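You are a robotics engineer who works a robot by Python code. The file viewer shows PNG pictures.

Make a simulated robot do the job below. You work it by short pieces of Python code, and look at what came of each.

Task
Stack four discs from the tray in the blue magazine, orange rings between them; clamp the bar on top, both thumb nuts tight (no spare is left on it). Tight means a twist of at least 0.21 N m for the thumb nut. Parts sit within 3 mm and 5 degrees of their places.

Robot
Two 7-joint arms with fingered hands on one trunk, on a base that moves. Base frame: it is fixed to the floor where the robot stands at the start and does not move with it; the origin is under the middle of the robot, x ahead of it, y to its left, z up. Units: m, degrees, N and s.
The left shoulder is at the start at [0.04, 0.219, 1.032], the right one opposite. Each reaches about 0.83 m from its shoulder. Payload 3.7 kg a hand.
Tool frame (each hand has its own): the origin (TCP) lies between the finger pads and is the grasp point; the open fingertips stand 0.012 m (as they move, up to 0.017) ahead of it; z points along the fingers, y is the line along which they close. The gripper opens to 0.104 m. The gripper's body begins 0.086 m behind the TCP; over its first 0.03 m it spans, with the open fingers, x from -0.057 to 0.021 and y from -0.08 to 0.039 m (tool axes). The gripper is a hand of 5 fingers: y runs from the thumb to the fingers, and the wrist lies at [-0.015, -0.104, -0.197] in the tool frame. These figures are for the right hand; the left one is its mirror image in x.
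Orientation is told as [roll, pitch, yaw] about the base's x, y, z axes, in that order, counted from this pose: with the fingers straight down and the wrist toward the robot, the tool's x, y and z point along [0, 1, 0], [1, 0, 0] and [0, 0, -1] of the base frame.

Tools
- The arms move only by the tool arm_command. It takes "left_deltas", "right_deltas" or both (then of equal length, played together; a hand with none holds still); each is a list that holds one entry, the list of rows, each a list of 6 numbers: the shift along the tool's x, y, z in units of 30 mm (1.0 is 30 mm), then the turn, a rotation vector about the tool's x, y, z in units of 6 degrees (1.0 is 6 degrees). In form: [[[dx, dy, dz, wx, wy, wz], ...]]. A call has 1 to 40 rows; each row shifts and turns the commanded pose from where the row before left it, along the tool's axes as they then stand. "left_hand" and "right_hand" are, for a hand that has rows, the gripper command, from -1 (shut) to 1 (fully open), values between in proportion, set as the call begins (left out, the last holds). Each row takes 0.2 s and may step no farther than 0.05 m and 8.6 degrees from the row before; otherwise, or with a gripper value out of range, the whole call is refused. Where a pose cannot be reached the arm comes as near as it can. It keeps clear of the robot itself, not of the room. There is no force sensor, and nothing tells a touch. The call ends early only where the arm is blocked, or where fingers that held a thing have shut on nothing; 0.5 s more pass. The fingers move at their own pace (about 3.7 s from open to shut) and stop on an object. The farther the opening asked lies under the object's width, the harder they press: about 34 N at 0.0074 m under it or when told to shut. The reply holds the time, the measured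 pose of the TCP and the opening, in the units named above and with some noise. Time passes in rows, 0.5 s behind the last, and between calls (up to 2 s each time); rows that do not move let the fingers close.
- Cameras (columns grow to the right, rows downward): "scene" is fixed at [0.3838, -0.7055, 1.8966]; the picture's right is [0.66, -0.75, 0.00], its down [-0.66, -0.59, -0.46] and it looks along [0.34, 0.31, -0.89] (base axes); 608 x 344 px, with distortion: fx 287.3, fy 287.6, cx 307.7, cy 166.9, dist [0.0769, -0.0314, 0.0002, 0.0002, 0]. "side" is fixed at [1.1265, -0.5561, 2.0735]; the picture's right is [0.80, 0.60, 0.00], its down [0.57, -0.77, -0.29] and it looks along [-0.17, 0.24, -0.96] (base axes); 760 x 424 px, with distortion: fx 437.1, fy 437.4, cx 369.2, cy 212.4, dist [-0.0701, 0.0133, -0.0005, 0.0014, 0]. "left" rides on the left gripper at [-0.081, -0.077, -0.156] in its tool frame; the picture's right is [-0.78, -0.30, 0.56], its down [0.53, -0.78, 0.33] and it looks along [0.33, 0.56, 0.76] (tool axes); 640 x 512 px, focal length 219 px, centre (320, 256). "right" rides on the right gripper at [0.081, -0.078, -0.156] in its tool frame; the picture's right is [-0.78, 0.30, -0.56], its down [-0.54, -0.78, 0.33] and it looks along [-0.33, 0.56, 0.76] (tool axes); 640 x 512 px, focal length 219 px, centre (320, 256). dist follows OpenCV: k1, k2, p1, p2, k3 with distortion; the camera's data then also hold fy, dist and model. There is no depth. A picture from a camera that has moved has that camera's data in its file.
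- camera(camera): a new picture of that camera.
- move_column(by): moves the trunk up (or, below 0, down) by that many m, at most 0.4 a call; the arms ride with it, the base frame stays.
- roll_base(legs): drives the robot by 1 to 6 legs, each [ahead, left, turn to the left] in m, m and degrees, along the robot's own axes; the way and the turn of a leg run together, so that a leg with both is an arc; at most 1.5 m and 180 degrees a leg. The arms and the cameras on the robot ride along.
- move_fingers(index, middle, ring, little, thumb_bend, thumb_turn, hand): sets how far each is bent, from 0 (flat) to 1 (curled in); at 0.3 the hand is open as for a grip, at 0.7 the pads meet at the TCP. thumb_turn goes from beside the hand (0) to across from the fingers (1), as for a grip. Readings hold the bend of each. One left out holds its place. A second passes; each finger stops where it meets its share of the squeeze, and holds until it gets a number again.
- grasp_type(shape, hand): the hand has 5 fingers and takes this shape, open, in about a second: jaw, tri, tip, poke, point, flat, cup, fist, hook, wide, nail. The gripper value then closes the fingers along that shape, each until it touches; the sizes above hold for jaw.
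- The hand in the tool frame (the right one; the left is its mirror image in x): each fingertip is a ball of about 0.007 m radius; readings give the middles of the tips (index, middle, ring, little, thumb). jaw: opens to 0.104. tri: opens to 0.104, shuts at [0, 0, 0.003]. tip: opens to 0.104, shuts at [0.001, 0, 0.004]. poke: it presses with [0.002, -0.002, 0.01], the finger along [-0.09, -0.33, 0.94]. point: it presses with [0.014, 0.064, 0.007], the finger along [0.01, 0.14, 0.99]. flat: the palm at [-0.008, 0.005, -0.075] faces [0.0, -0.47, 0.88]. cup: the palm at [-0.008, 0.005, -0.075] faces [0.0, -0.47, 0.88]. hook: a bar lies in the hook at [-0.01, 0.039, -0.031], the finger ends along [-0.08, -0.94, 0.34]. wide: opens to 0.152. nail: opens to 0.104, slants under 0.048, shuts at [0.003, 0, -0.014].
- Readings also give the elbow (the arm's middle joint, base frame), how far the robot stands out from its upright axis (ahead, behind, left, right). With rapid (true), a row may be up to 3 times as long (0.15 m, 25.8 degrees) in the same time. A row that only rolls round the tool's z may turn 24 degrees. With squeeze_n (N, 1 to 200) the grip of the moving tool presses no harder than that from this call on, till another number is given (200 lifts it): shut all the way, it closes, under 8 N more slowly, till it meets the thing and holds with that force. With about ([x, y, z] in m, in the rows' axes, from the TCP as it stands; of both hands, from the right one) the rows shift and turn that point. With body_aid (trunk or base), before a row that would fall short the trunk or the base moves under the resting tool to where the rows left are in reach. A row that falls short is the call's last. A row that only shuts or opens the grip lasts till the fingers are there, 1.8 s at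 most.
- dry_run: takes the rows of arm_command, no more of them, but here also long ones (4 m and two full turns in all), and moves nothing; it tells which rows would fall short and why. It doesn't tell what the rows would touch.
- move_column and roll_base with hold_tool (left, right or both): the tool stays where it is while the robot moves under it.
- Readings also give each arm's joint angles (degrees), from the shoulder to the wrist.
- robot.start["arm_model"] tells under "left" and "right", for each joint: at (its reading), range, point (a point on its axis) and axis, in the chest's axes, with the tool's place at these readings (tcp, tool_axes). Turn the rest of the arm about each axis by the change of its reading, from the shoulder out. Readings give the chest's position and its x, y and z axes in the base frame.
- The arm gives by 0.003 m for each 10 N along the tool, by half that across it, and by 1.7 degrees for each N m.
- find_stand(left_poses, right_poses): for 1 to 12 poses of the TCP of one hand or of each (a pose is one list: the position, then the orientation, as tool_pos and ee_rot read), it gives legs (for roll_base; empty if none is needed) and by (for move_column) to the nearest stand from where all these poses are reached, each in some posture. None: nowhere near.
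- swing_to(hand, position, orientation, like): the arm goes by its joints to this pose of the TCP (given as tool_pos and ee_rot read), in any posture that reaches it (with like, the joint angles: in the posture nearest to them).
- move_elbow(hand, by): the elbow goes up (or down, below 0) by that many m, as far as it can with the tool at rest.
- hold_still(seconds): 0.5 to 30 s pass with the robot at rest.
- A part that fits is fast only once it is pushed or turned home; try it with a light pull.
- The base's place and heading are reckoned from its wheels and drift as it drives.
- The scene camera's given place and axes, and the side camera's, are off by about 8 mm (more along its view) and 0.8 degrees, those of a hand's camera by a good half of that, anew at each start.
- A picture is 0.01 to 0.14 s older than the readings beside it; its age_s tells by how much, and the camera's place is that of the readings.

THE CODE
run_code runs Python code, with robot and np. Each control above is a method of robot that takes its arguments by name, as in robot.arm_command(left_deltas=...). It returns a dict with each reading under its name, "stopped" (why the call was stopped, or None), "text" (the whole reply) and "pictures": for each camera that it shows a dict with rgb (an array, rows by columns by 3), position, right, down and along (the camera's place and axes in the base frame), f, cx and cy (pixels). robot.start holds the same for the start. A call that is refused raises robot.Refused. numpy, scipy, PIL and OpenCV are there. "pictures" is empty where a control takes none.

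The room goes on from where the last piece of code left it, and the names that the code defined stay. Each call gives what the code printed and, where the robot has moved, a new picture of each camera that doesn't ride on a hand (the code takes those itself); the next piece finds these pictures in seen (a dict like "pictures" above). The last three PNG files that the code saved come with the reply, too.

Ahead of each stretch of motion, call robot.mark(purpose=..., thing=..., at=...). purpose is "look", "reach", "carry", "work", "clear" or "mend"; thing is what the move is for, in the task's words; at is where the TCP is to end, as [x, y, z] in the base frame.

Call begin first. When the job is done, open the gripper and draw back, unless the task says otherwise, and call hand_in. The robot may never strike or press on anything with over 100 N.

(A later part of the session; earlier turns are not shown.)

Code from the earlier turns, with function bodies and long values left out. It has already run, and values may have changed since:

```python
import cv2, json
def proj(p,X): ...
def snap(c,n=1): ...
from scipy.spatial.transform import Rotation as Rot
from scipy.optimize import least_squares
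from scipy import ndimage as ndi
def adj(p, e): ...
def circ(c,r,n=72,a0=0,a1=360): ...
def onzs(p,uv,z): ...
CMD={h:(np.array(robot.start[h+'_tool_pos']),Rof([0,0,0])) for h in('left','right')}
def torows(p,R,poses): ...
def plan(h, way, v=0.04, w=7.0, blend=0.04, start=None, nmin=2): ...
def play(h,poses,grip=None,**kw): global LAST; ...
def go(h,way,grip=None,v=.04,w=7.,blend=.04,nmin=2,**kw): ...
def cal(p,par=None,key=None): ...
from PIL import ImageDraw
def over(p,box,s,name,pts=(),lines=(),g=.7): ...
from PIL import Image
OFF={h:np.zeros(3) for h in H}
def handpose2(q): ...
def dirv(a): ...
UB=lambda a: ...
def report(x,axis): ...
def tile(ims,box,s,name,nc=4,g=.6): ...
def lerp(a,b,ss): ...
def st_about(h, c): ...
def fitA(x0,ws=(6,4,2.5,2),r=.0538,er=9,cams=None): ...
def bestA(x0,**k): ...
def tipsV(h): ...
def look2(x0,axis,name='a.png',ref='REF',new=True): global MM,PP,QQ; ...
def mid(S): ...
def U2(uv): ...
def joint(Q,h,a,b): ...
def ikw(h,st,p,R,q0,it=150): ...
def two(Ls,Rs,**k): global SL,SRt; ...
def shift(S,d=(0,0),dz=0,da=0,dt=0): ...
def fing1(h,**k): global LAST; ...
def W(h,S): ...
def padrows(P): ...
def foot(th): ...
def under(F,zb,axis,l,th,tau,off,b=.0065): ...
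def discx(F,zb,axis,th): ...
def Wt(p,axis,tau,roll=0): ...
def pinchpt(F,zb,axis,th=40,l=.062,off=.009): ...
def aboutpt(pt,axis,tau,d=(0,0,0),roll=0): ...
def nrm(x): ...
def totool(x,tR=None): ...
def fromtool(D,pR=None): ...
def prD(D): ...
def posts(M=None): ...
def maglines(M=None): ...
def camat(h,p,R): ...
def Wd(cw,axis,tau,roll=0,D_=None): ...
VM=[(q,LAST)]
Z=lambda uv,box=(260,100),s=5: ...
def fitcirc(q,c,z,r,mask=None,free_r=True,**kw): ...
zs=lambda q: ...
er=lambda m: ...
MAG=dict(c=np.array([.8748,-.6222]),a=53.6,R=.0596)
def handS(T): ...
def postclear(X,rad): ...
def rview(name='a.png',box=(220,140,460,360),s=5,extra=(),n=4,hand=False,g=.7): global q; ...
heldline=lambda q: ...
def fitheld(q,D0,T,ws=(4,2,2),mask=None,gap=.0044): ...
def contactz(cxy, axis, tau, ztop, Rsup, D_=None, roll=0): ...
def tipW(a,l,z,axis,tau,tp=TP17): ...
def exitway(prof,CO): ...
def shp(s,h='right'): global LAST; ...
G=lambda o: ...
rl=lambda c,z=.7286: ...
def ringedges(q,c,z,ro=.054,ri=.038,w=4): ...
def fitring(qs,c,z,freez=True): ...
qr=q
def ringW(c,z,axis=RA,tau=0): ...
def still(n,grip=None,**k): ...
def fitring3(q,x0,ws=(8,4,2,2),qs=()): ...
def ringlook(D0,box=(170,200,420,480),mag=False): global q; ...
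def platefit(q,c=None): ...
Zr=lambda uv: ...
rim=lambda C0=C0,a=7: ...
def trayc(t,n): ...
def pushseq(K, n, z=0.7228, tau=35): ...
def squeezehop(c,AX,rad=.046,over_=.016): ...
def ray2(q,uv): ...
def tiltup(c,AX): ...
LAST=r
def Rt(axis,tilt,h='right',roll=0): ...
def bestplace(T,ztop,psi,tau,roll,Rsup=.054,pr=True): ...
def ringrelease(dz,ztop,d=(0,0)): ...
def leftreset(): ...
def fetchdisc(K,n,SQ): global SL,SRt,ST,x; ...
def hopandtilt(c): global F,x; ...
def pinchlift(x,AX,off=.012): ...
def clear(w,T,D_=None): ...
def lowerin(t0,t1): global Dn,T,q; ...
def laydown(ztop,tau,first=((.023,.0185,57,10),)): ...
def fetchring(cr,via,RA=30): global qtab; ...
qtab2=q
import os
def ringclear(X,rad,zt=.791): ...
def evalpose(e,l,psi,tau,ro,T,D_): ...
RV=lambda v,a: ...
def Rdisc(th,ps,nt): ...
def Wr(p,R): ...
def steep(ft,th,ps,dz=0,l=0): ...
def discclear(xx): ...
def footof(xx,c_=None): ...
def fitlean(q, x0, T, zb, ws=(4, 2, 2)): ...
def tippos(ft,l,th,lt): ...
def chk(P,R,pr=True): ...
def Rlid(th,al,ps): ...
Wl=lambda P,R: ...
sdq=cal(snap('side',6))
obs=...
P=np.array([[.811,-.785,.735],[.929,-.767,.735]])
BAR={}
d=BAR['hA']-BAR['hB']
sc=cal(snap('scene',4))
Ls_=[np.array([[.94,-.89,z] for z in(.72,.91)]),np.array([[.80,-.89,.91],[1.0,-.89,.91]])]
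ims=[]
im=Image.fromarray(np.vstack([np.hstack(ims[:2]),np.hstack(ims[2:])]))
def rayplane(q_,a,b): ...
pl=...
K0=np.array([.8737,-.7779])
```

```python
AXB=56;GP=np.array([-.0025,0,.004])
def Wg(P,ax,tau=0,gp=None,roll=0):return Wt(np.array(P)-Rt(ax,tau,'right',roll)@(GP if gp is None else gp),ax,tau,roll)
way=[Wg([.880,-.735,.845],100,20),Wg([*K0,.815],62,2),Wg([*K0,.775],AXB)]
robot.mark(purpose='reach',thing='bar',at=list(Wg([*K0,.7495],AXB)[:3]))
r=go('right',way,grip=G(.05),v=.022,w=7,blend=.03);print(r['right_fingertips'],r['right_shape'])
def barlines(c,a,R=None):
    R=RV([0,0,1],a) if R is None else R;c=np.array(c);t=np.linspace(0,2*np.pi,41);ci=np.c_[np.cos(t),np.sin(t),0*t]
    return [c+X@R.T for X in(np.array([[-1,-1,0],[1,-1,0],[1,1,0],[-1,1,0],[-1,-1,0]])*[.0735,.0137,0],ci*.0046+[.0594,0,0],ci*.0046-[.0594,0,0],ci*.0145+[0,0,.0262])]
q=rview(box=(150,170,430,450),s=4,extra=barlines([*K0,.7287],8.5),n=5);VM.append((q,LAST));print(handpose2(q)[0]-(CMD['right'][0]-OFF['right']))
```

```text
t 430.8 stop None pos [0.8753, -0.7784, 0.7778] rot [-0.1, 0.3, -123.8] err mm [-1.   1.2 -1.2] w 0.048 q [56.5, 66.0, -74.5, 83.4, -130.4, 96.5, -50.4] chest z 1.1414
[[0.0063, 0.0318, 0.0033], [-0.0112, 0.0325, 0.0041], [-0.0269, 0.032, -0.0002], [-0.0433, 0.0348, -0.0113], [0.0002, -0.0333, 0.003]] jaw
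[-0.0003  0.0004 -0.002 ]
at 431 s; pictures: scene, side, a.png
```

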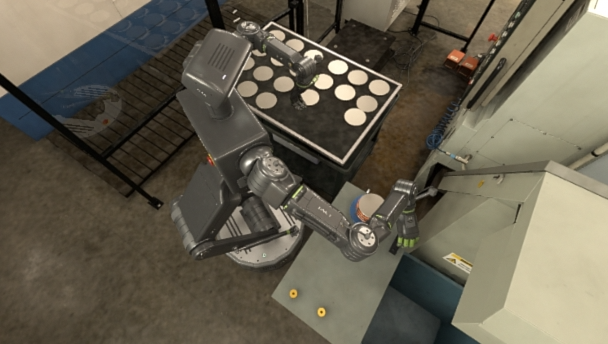

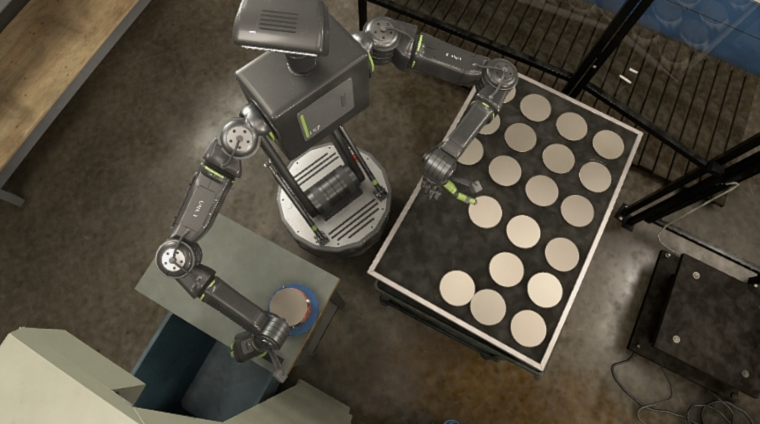

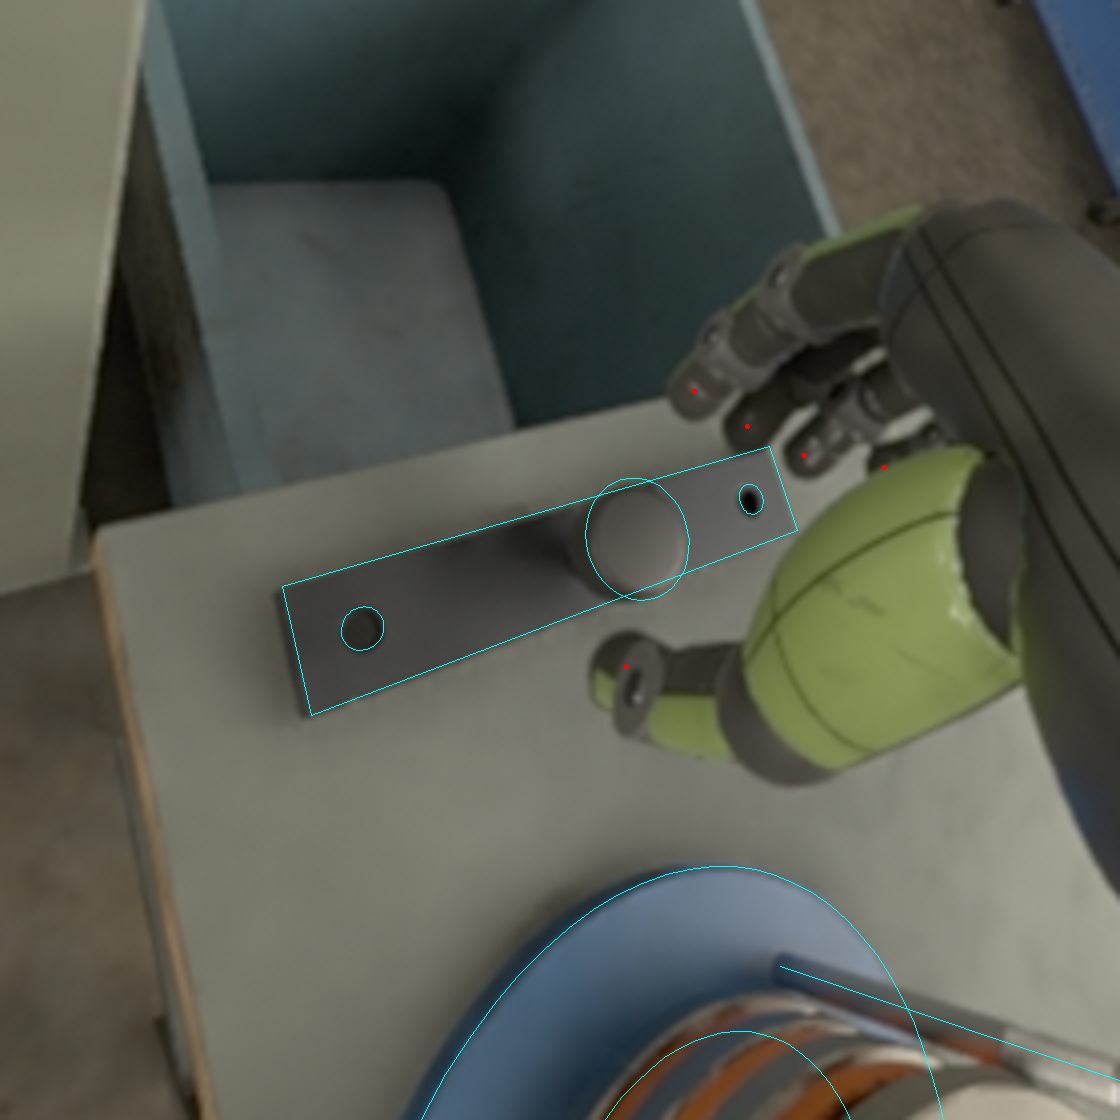

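```python
r=go('right',[Wg([K0[0]+.0003,K0[1]-.0004,.7508],AXB)],grip=G(.038),v=.012,nmin=4);print(r['right_fingertips'])
r=still(1,-1,squeeze_n=18);print(r['right_fingertips'],r['right_gripper_width'])
q=rview(box=(150,170,430,450),s=4,extra=barlines([*K0,.7287],8.5),n=5);VM.append((q,LAST));print(handpose2(q)[0]-(CMD['right'][0]-OFF['right']))
```

```text
t 431.9 stop None pos [0.8751, -0.777, 0.7539] rot [-0.1, 0.3, -123.8] err mm [-1.5  3.  -0.9] w 0.0391 q [54.5, 64.3, -75.3, 80.8, -131.2, 93.6, -49.6] chest z 1.1411
[[0.0054, 0.025, 0.004], [-0.0103, 0.0268, 0.0043], [-0.0272, 0.0273, 0.0004], [-0.043, 0.0293, -0.0127], [0.0003, -0.0276, 0.003]]
t 433.6 stop None pos [0.875, -0.7772, 0.7542] rot [-0.1, 0.3, -123.8] err mm [-1.6  2.8 -0.6] w 0.0187 q [54.5, 64.3, -75.3, 80.7, -131.2, 93.6, -49.6] chest z 1.1411
[[0.0069, 0.0151, 0.004], [-0.011, 0.0151, 0.0043], [-0.0269, 0.0087, -0.0003], [-0.0423, 0.0111, -0.0122], [0.0001, -0.019, 0.0015]] 0.0187
[ 0.0004  0.0015 -0.0002]
at 434 s; pictures: scene, side, a.png
```

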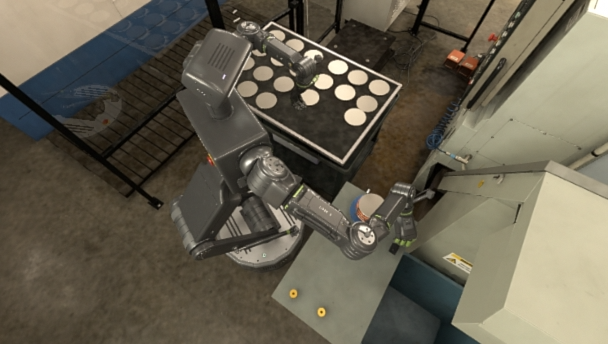

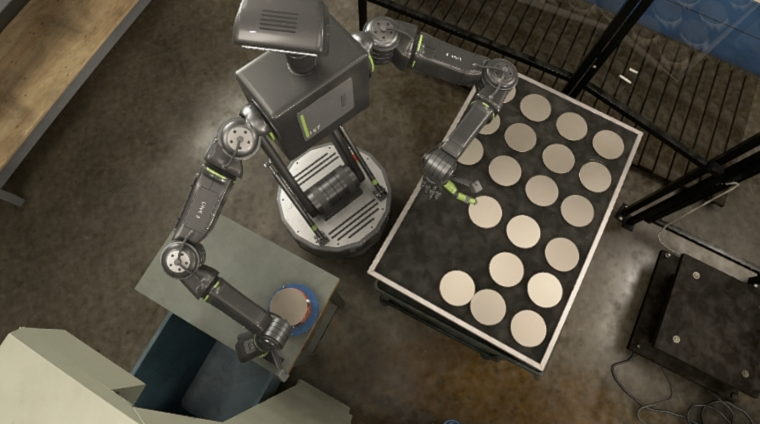

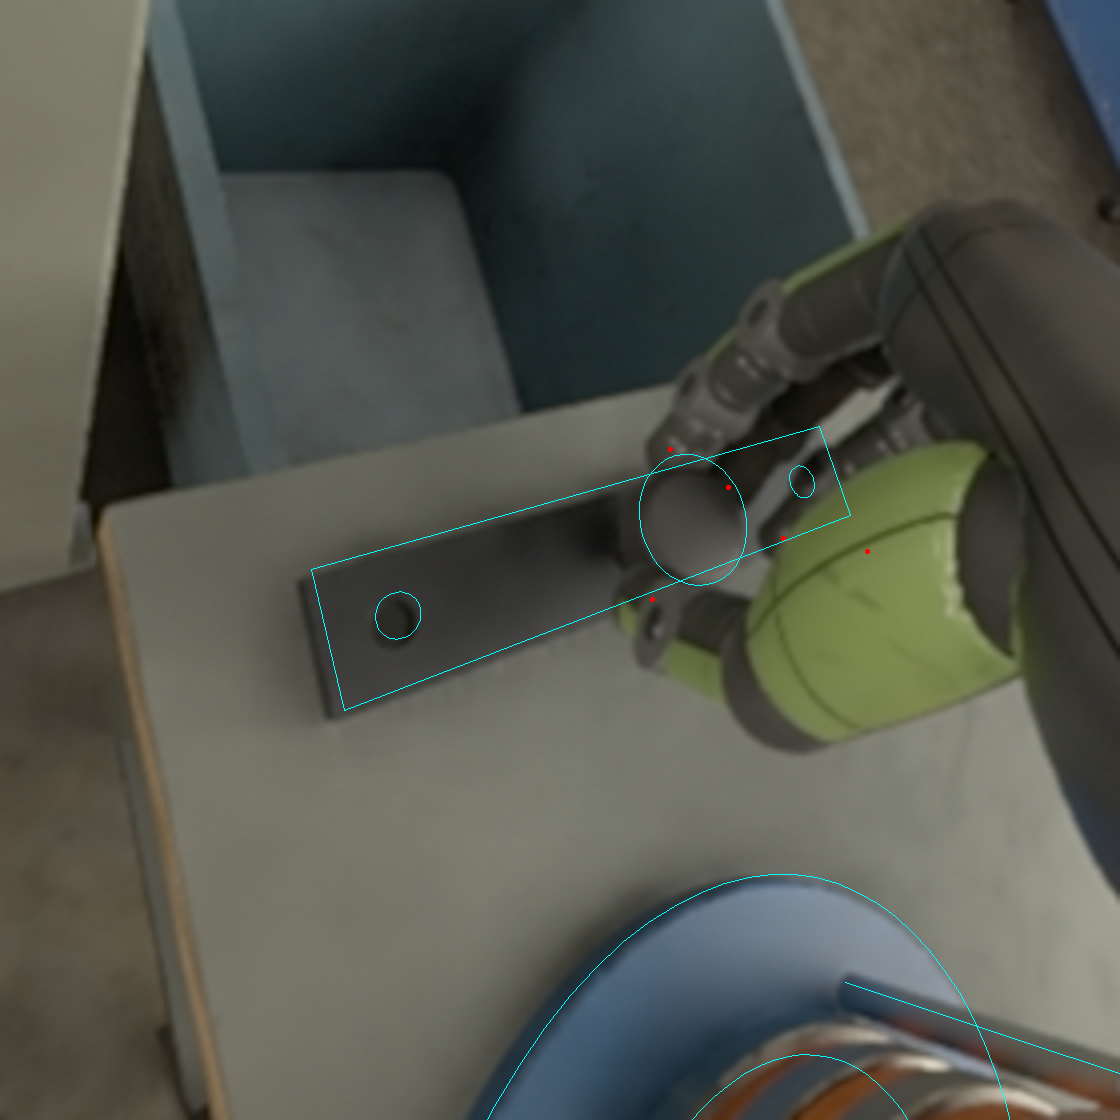

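```python
qbar0=q;Tbar0=np.array(LAST['right_fingertips'])
GPB=np.array([-.0022,-.001,.004])
way=[Wg([*K0,.775],AXB),Wg([K0[0],K0[1]+.005,.885],AXB+14),Wg([*MAG['c'],.885],AXB+45,gp=GPB),Wg([*MAG['c'],.866],AXB+45,gp=GPB)]
ps=plan('right',way,v=.022,w=5,blend=.04);print(robot.dry_run(right_deltas=[torows(*CMD['right'],ps)])['text'][:300])
robot.mark(purpose='carry',thing='bar',at=list(Wg([*MAG['c'],.831],AXB+45)[:3]))
r=play('right',ps);print(r['right_fingertips'],r['right_gripper_width'])
q=rview(box=(190,200,410,420),s=5,n=8);VM.append((q,LAST));print(handpose2(q)[0]-(CMD['right'][0]-OFF['right']),platefit(q))
Image.fromarray(np.clip(128+2*(q['fl']-qbar0['fl']),0,255).astype(np.uint8)).crop((190,250,410,400)).resize((1100,750),Image.BICUBIC).save('b.png')
```

```text
every row is in reach
right fingertips at the last pose, as now bent (base frame): [[0.886, -0.636, 0.865], [0.869, -0.64, 0.865], [0.852, -0.636, 0.869], [0.837, -0.641, 0.881], [0.873, -0.604, 0.867]]
t 437.2 stop None pos [0.8767, -0.6216, 0.8685] rot [0.2, 0.0, -79.1] err mm [-1.   1.5 -1.5] w 0.0169 q [59.9, 75.1, -73.1, 128.7, -136.6, 102.0, -64.3] chest z 1.1411
[[0.0069, 0.0151, 0.004], [-0.0107, 0.0155, 0.0036], [-0.0269, 0.0087, -0.0003], [-0.0423, 0.0111, -0.0122], [0.0013, -0.0179, 0.0025]] 0.0169
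[ 0.0001 -0.0005 -0.0015] (array([ 0.8751, -0.6227]), 44, 44)
at 437 s; pictures: scene, side, a.png, b.png
```

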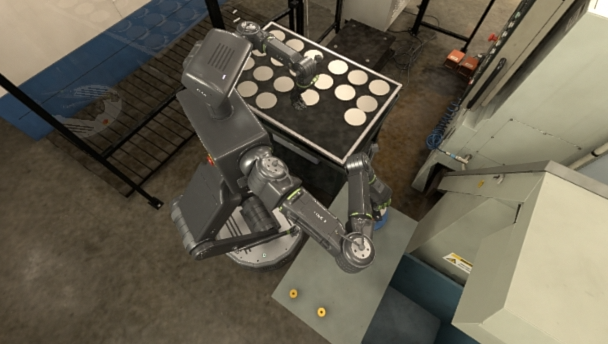

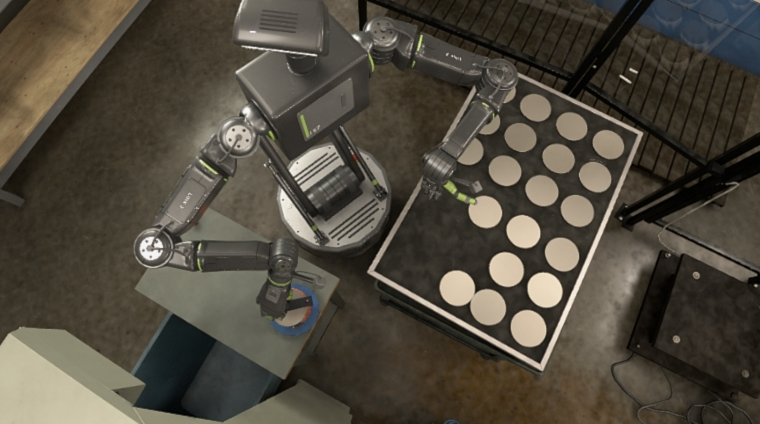

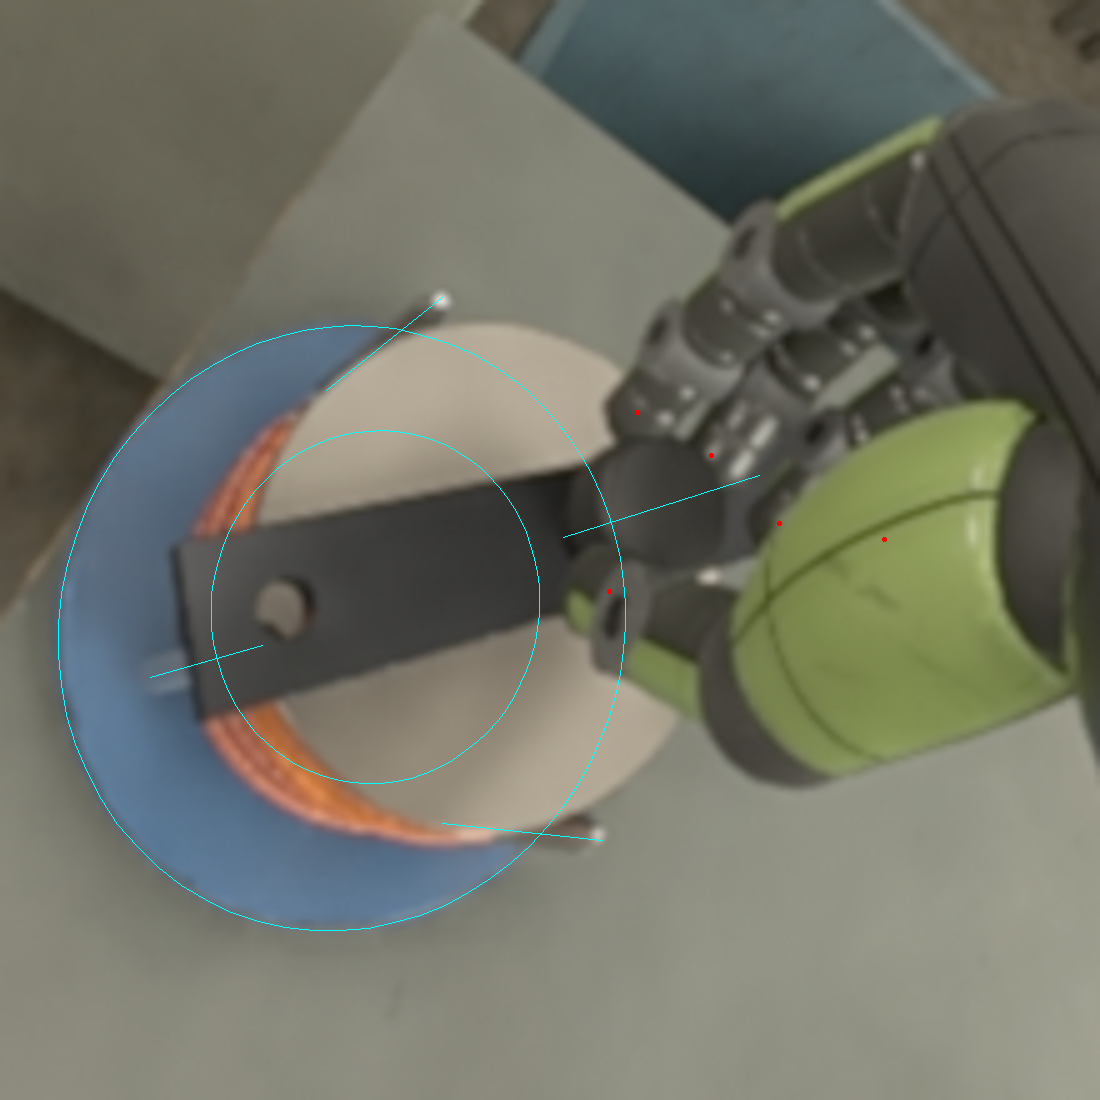

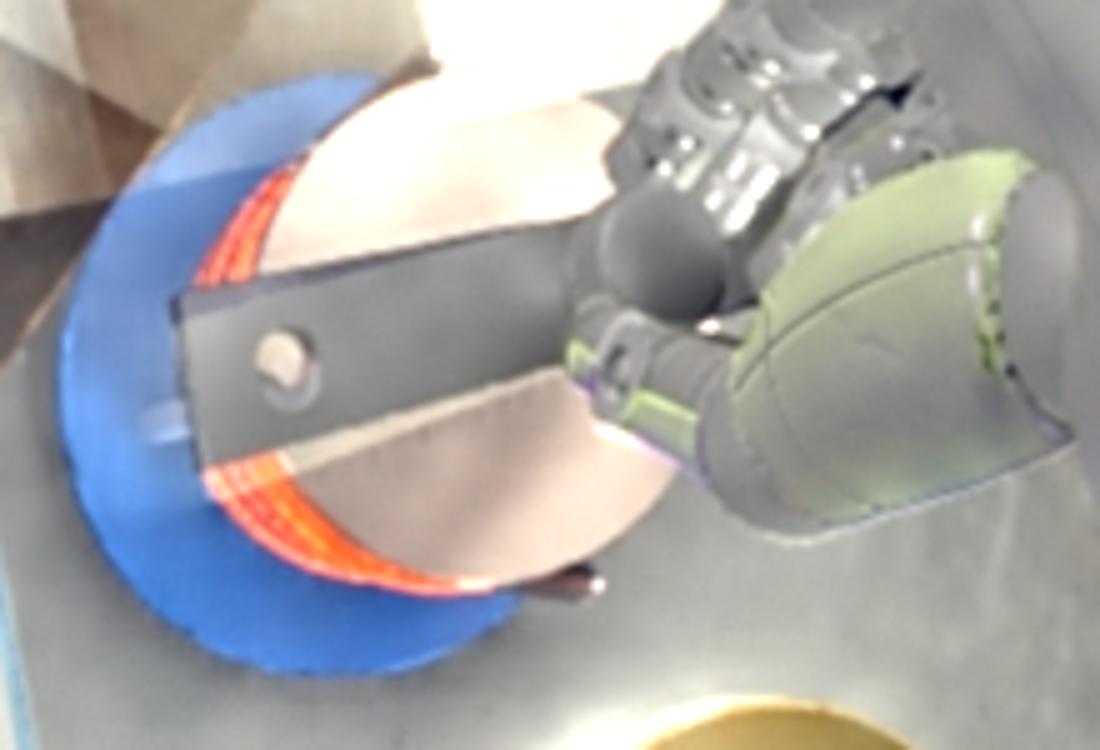

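```python
ims=[];idx=[]
for i,(q_,r_) in enumerate(VM):
    row=[];n_=0
    for j,(pp_,zp) in enumerate(posts()):
        uv=proj(q_,np.r_[pp_,zp-.002*(j%2==0)]);ok=10<uv[0]<630 and 10<uv[1]<502
        if ok and j in(0,2) and q_['position'][2]>.95:
            bx_=(int(uv[0])-12,int(uv[1])-12,int(uv[0])+12,int(uv[1])+12);over(q_,bx_,8,'t.png',g=1.2);im=Image.open('t.png').copy();ImageDraw.Draw(im).text((3,3),'%d/%d'%(i,j),fill='red');ims.append(np.array(im));idx.append((i,j,bx_))
while len(ims)%9:ims.append(ims[0]*0)
Image.fromarray(np.vstack([np.hstack(ims[i:i+9]) for i in range(0,len(ims),9)])).save('a.png');os.remove('t.png')
over(q,(210,270,350,360),12,'b.png',g=.55)
```

```text
at 437 s; pictures: a.png, b.png
```

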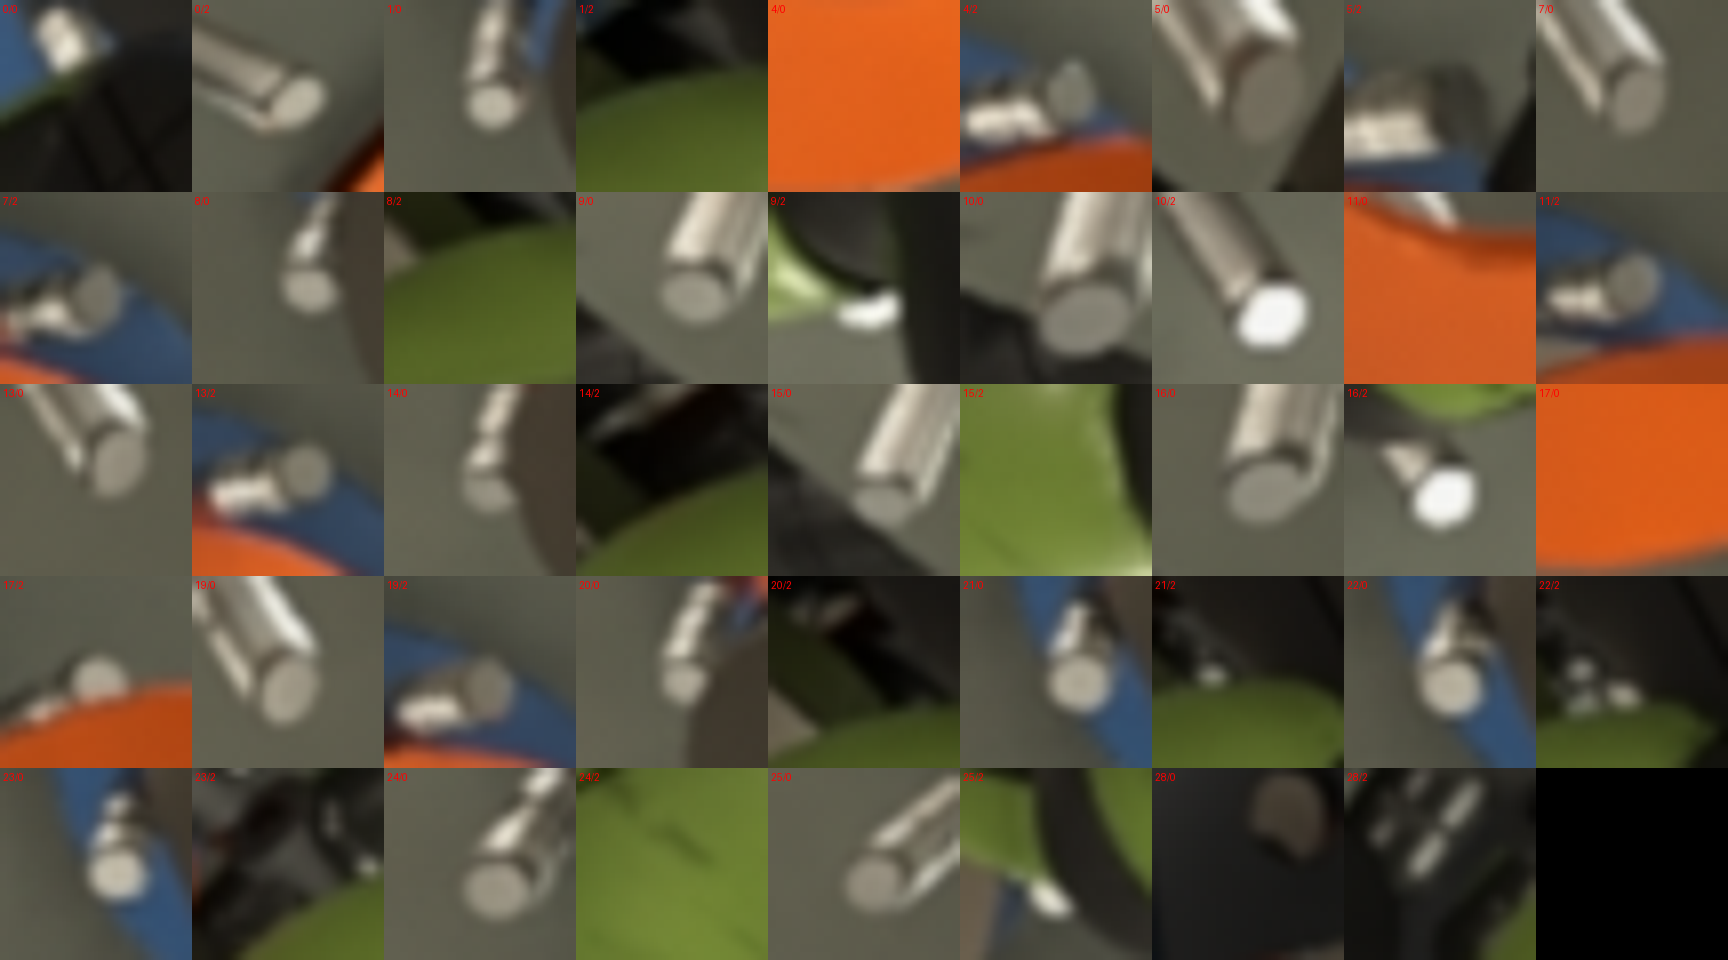

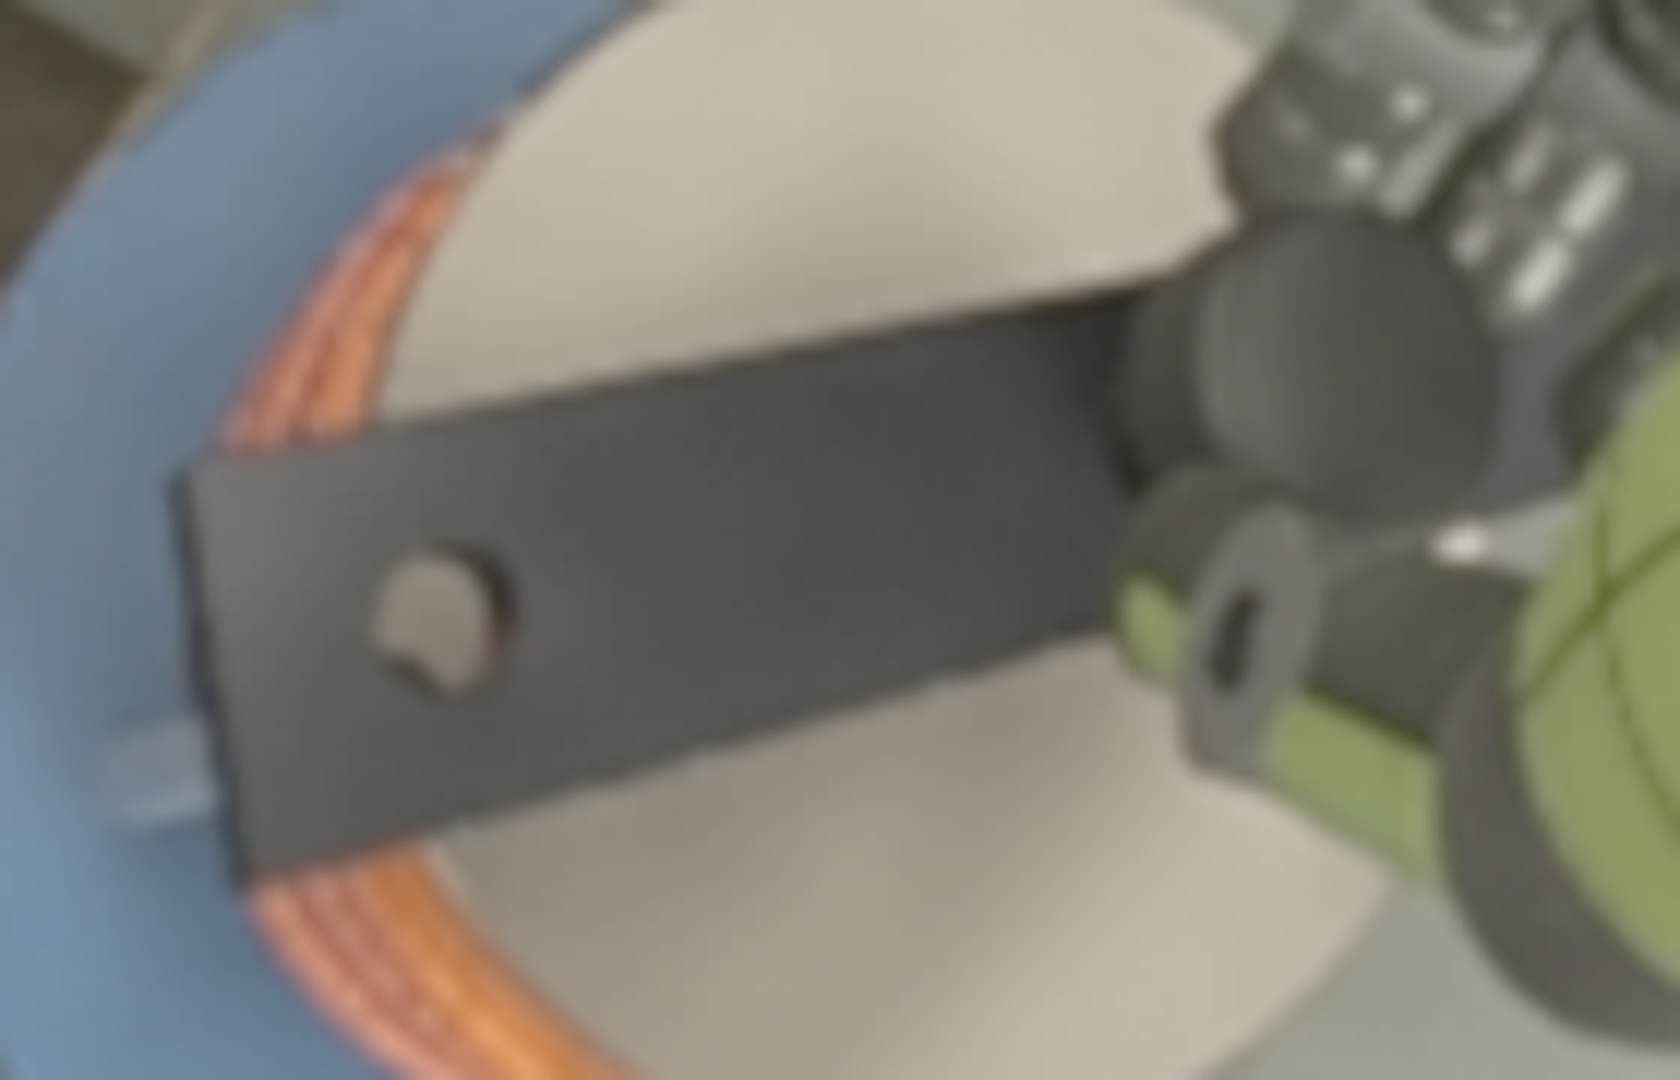

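```python
so={(0,2):(298,100),(1,0):(491,106),(4,2):(1071,93),(5,0):(1265,98),(7,0):(1636,100),(7,2):(97,296),(8,0):(310,290),(9,0):(693,297),(10,0):(1085,319),(10,2):(1273,315),(11,2):(1632,283),(13,0):(116,463),(13,2):(306,473),(14,0):(489,490),(15,0):(884,506),(16,0):(1265,491),(16,2):(1445,496),(19,0):(289,690),(19,2):(487,689),(20,0):(686,681),(21,0):(1080,683),(22,0):(1451,687),(23,0):(117,874),(24,0):(498,889),(25,0):(874,884)}
OB=[(i,j,np.array(so[i,j])%192/8-.5+bx_[:2]) for i,j,bx_ in idx if (i,j) in so]
def blob(q_,uv,R=7):
    u0,v0=np.round(uv).astype(int)
    if not(12<u0<628 and 12<v0<500):return None
    im=q_['fl'].min(2);sub=im[v0-R:v0+R+1,u0-R:u0+R+1];dg=cv2.GaussianBlur(im,(0,0),1)[v0-R:v0+R+1,u0-R:u0+R+1]-cv2.GaussianBlur(im,(0,0),3)[v0-R:v0+R+1,u0-R:u0+R+1]
    k=np.unravel_index(dg.argmax(),dg.shape)
    if dg.max()<22 or sub[k]<170 or min(k)<2 or max(k)>2*R-2:return None
    w=np.clip(dg[k[0]-2:k[0]+3,k[1]-2:k[1]+3]-.4*dg.max(),0,None);yy,xx_=np.mgrid[-2:3,-2:3]
    return np.array([u0-R+k[1]+(w*xx_).sum()/w.sum(),v0-R+k[0]+(w*yy).sum()/w.sum()])
for i,(q_,r_) in enumerate(VM):
    for j in(1,3):
        b=blob(q_,proj(q_,np.r_[posts()[j][0],.813]))
        if b is not None:OB.append((i,j,b))
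vs=sorted({o[0] for o in OB});print(len(OB),vs)
def F(x):
    X=x[:12].reshape(4,3);E=x[12:].reshape(-1,6);cams={i:adj(VM[i][0],E[k]) for k,i in enumerate(vs)}
    return np.concatenate([(proj(cams[i],X[j])-uv)/.25 for i,j,uv in OB]+[(E/([.0008]*3+[.002]*3)).ravel()])
x0=np.r_[np.array([np.r_[p_,z_] for p_,z_ in posts()]).ravel(),np.zeros(6*len(vs))]
s=least_squares(F,x0,x_scale=.001,loss='soft_l1');PX=s.x[:12].reshape(4,3);EV=dict(zip(vs,s.x[12:].reshape(-1,6)));print(PX,np.abs(s.fun[:2*len(OB)]).max(),s.fun[:2*len(OB)].std())
for a,b in((0,2),(1,3)):d=PX[a]-PX[b];print((PX[a]+PX[b])/2,np.linalg.norm(d),np.degrees(np.arctan2(d[1],d[0])))
print(EV[len(VM)-1],[o for o in OB if o[0]==len(VM)-1])
```

```text
45 [0, 1, 2, 3, 4, 5, 6, 7, 8, 9, 10, 11, 12, 13, 14, 15, 16, 17, 19, 20, 21, 22, 23, 24, 25, 28]
[[ 0.9093 -0.575   0.8265]
 [ 0.8267 -0.5874  0.8114]
 [ 0.8387 -0.6703  0.8258]
 [ 0.9217 -0.6577  0.8116]] 0.9236169707392037 0.2905101192405674
[ 0.874  -0.6226  0.8261] 0.1186081661931825 53.42032185961939
[ 0.8742 -0.6226  0.8115] 0.11816920176071291 143.54395006984325
[ 0.0003  0.0004  0.     -0.0006  0.0004 -0.0001] [(28, 3, array([277.8332, 259.5036]))]
at 437 s; pictures: none, as the robot has not moved
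```

```python
MAG.update(c=np.array([.8741,-.6226]),a=53.45,R=.0593);ST0=PX[0].copy();ST2=PX[2].copy()
def curveedges(q_,X,Xout,w=2.5,sign=0,thr=3,chan=None):
    g_=q_['fl']@np.array(chan or [1/3]*3);uv=proj(q_,X);Tt=np.gradient(uv,axis=0);N=np.c_[Tt[:,1],-Tt[:,0]];N/=np.linalg.norm(N,axis=1)[:,None];N*=np.sign((N*(proj(q_,Xout)-uv)).sum(1))[:,None]
    s=np.arange(-w-1,w+1.01,.1);out=[]
    for k,(u_,nn) in enumerate(zip(uv,N)):
        pts=u_+s[:,None]*nn;v=ndi.map_coordinates(g_,[pts[:,1],pts[:,0]],order=1);d=ndi.gaussian_filter1d(v,6,order=1,mode='nearest')*10;d=np.abs(d) if sign==0 else d*sign;i=np.argmax(d[10:-10])+10
        if d[i]>thr and 10<i<len(s)-11:out.append((k,*(u_+s[i]*nn),*nn))
    return np.array(out).reshape(-1,5)
def barcurves(dim):
    hw,hl,rh,rk=dim;l=np.linspace(.018,.071,40);o=np.ones(40);t=np.linspace(-.011,.011,14);arc=lambda a0,a1,n:np.array([[*dirv(a),0] for a in np.linspace(a0,a1,n)])
    C=[(np.c_[l,hw*o,0*o],np.array([0,1,0]),1),(np.c_[l,-hw*o,0*o],np.array([0,-1,0]),1),(np.c_[0*t+hl,t,0*t-.008],np.array([1,0,0]),1)]
    a=arc(-50,50,12);C.append((a*rk+[0,0,.0255],a,-1))
    return C
def barR(x):return Rot.from_euler('xyz',x[3:],degrees=True).as_matrix()
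def fitbar(q_,x0,dim,prior,ws=(6,3,2),freedim=False):
    x=np.r_[x0,dim]
    for w in ws:
        R=barR(x[:6]);Es=[curveedges(q_,x[:3]+X@R.T,x[:3]+(X+.001*o)@R.T,w if k<3 else min(w,2.5),sg,thr=1.5) for k,(X,o,sg) in enumerate(barcurves(x[6:]))]
        def F(x):
            R=barR(x[:6]);return np.concatenate([((proj(q_,x[:3]+X[e[:,0].astype(int)]@R.T)-e[:,1:3])*e[:,3:]).sum(1)/.3 for (X,o,sg),e in zip(barcurves(x[6:]),Es) if len(e)]+[prior(x[:6]),(x[6:]-dim)/(.001 if freedim else .00005)])
        s=least_squares(F,x,x_scale=[.001]*3+[1]*3+[.001]*4,loss='soft_l1');x=s.x
    print([len(e) for e in Es],'rms',s.fun.std().round(2),x,'sd',np.sqrt(np.diag(np.linalg.inv(s.jac.T@s.jac)))[:6]);return x
xb0=fitbar(qbar0,np.r_[K0,.7287,0,0,9],[.0137,.0735,.0046,.0127],lambda x:np.r_[(x[:2]-K0)/.001,(x[2]-.7287)/.0001,x[3:5]/.01],freedim=True)
t0_,R0_=handpose2(qbar0);kt=(xb0[:3]+[0,0,.0215]-t0_)@R0_;print('knob in tool',kt)
def magcam(q_,ob):
    s=least_squares(lambda e:np.concatenate([(proj(adj(q_,e),PX[j])-uv)/.2 for j,uv in ob]+[e/([.0008]*3+[.002]*3)]),np.zeros(6),x_scale=.001);print('cam',s.x,s.fun[:2*len(ob)]*.2);return adj(q_,s.x)
qc=magcam(q,[(3,np.array([277.83,259.5])),(1,np.array([309.1,366.1]))]);t_,R_=handpose2(qc)
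dT=(np.array(LAST['right_fingertips'])-Tbar0)[[0,1,4,4]].mean(0);kw_=t_+R_@(kt+dT)
xb=fitbar(qc,np.r_[kw_-[0,0,.0215],0,0,52],xb0[6:],lambda x:np.r_[(x[:3]+barR(x)@[0,0,.0215]-kw_)/.0005,x[3:5]/5])
Rb=barR(xb[:6]);print('holes',xb[:3]+Rb@[.0593,0,-.008]-ST0,xb[:3]+Rb@[-.0593,0,-.008]-ST2)
over(qc,(210,270,350,360),12,'a.png',g=.55,lines=barlines(xb[:3],0,Rb)+[circ(ST0,.003,40,0,359),circ(ST2,.003,40,0,359)])
over(qbar0,(210,270,350,360),10,'b.png',g=.55,lines=barlines(xb0[:3],0,barR(xb0[:6])))
```

```text
[40, 40, 14, 12] rms 0.96 [ 0.8776 -0.7755  0.7287  0.0002  0.0001  7.9964  0.014   0.071   0.0046  0.0096] sd [0.0013 0.0002 0.0001 0.01   0.01   0.1086]
knob in tool [-0.0006 -0.0028  0.0044]
cam [ 0.0003  0.0004 -0.0005 -0.0009  0.0005  0.0002] [ 0.0349 -0.0529 -0.0094  0.076 ]
[40, 40, 14, 12] rms 0.86 [ 0.876  -0.6202  0.8422  4.4186 -0.865  49.1514  0.0138  0.071   0.0046  0.0096] sd [0.0001 0.0001 0.0007 0.4881 0.8386 0.1225]
holes [0.0051 0.0002 0.0086] [-0.0018  0.0058  0.0075]
at 437 s; pictures: a.png, b.png
```

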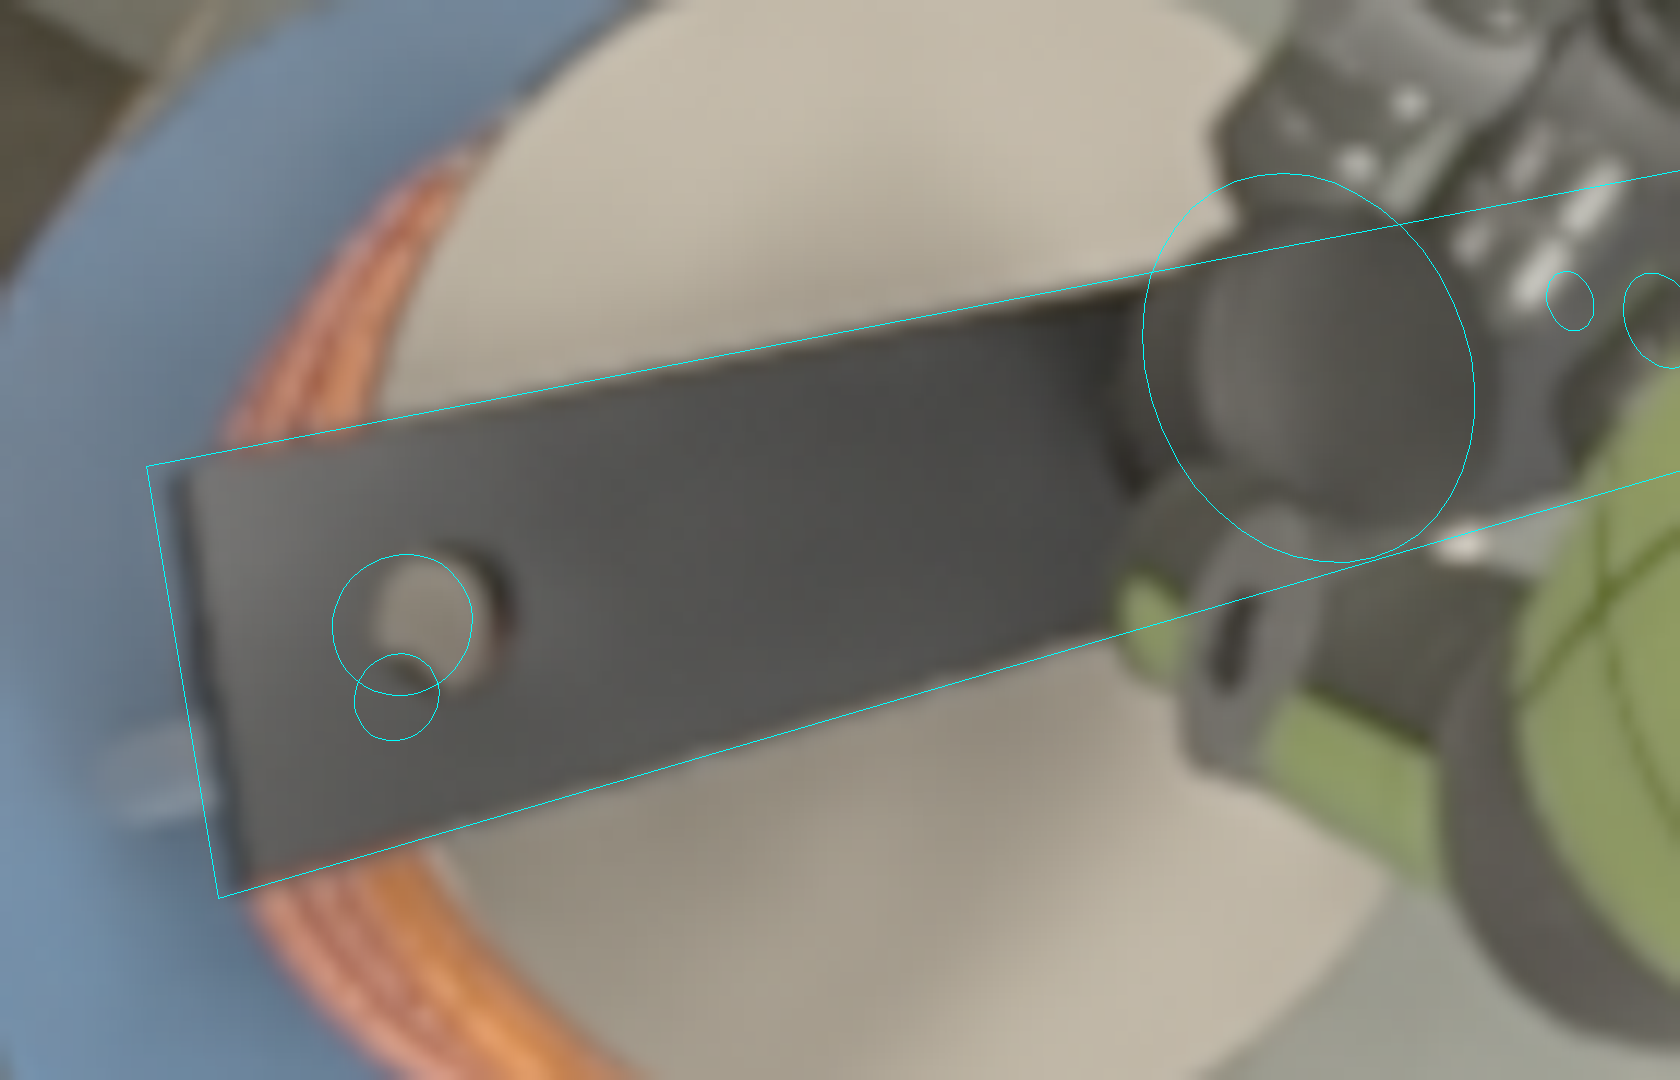

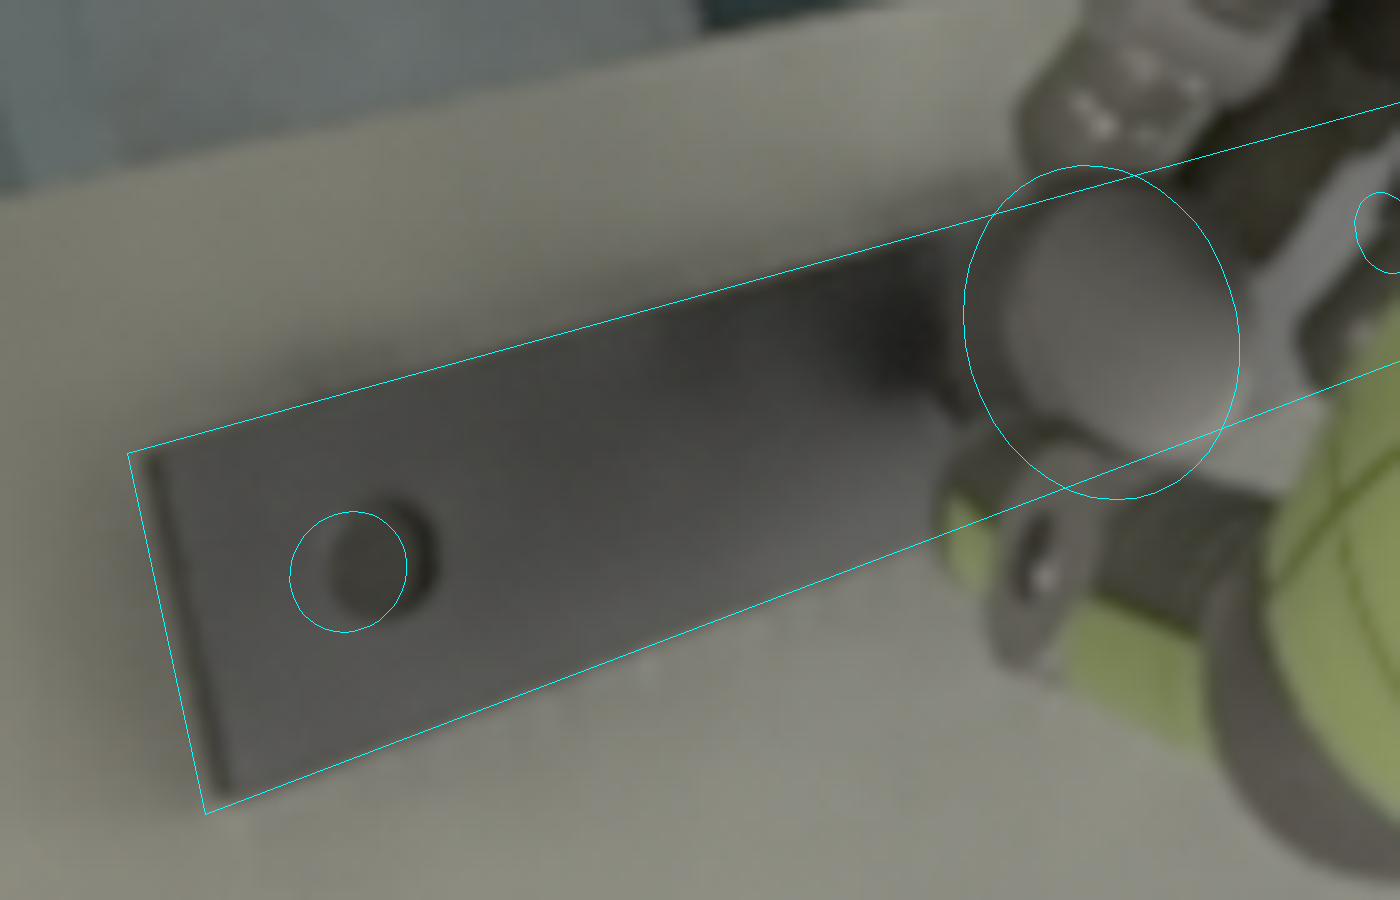

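```python
def barcurves(dim):
    hw,hl,rh,rk=dim;l=np.linspace(.018,.070,40);o=np.ones(40);t=np.linspace(-.011,.011,14);arc=lambda a0,a1,n:np.array([[*dirv(a),0] for a in np.linspace(a0,a1,n)])
    C=[(np.c_[l,hw*o,0*o],np.array([0,1,0]),1),(np.c_[l,-hw*o,0*o],np.array([0,-1,0]),1),(np.c_[0*t+hl,t,0*t-.008],np.array([1,0,0]),1)]
    a=arc(-60,40,12);C.append((a*rk+[0,0,.0255],a,-1))
    return C
px=lambda p_,s_,o=(210,270):np.array(p_)/s_-.5+o
def ptpr(q_,x,hole,knob):return np.r_[(proj(q_,x[:3]+barR(x)@[.0593,0,0])-hole)/.08,(proj(q_,x[:3]+barR(x)@[0,0,.0258])-knob)/.2]
xb0=fitbar(qbar0,np.r_[.875,-.776,.7287,0,0,8],[.0139,.0737,.0046,.0122],lambda x:np.r_[np.tile(ptpr(qbar0,x,px((385,560),10),px((1130,325),10)),3),(x[2]-.7287)/.0001,x[3:5]/.01],freedim=True,ws=(3,2,2))
t0_,R0_=handpose2(qbar0);kt=(xb0[:3]+[0,0,.0215]-t0_)@R0_;print('knob in tool',kt)
kw_=t_+R_@(kt+dT);print(dT)
xb=fitbar(qc,np.r_[.8742,-.6222,.8422,3,0,49.2],xb0[6:],lambda x:np.r_[ptpr(qc,x,px((443,615),12),px((1348,365),12))/2,(x[:3]+barR(x)@[0,0,.0215]-kw_)/.0005,x[3:5]/5],ws=(3,2,2))
Rb=barR(xb[:6]);print('holes',xb[:3]+Rb@[.0593,0,-.008]-ST0,xb[:3]+Rb@[-.0593,0,-.008]-ST2,'knob in tool',(xb[:3]+Rb@[0,0,.0215]-t_)@R_)
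def barl2(x):
    R=barR(x[:6]);t=np.linspace(0,2*np.pi,41);ci=np.c_[np.cos(t),np.sin(t),0*t]
    return barlines(x[:3],0,R)[:3]+[x[:3]+(ci*.0125+[0,0,.0258])@R.T]
over(qc,(210,270,350,360),12,'a.png',g=.45,lines=barl2(xb)+[circ(ST0,.003,40,0,359),circ(ST2,.003,40,0,359)])
over(qbar0,(210,270,350,360),10,'b.png',g=.45,lines=barl2(xb0))
```

```text
[40, 40, 14, 12] rms 0.99 [ 0.8748 -0.7757  0.7287 -0.0008  0.0001  7.8425  0.014   0.0738  0.0046  0.0119] sd [0.     0.0001 0.0001 0.01   0.01   0.0875]
knob in tool [-0.0028 -0.0011  0.0044]
[0.0007 0.0006 0.0003]
[40, 40, 14, 12] rms 1.11 [ 0.8741 -0.6224  0.8422  2.9909  0.2098 49.1107  0.0138  0.0738  0.0046  0.0119] sd [0.0001 0.0001 0.0006 0.4759 0.6639 0.1225]
holes [ 0.0032 -0.0023  0.0075] [-0.0037  0.0033  0.0086] knob in tool [-0.0017 -0.      0.0052]
at 437 s; pictures: a.png, b.png
```

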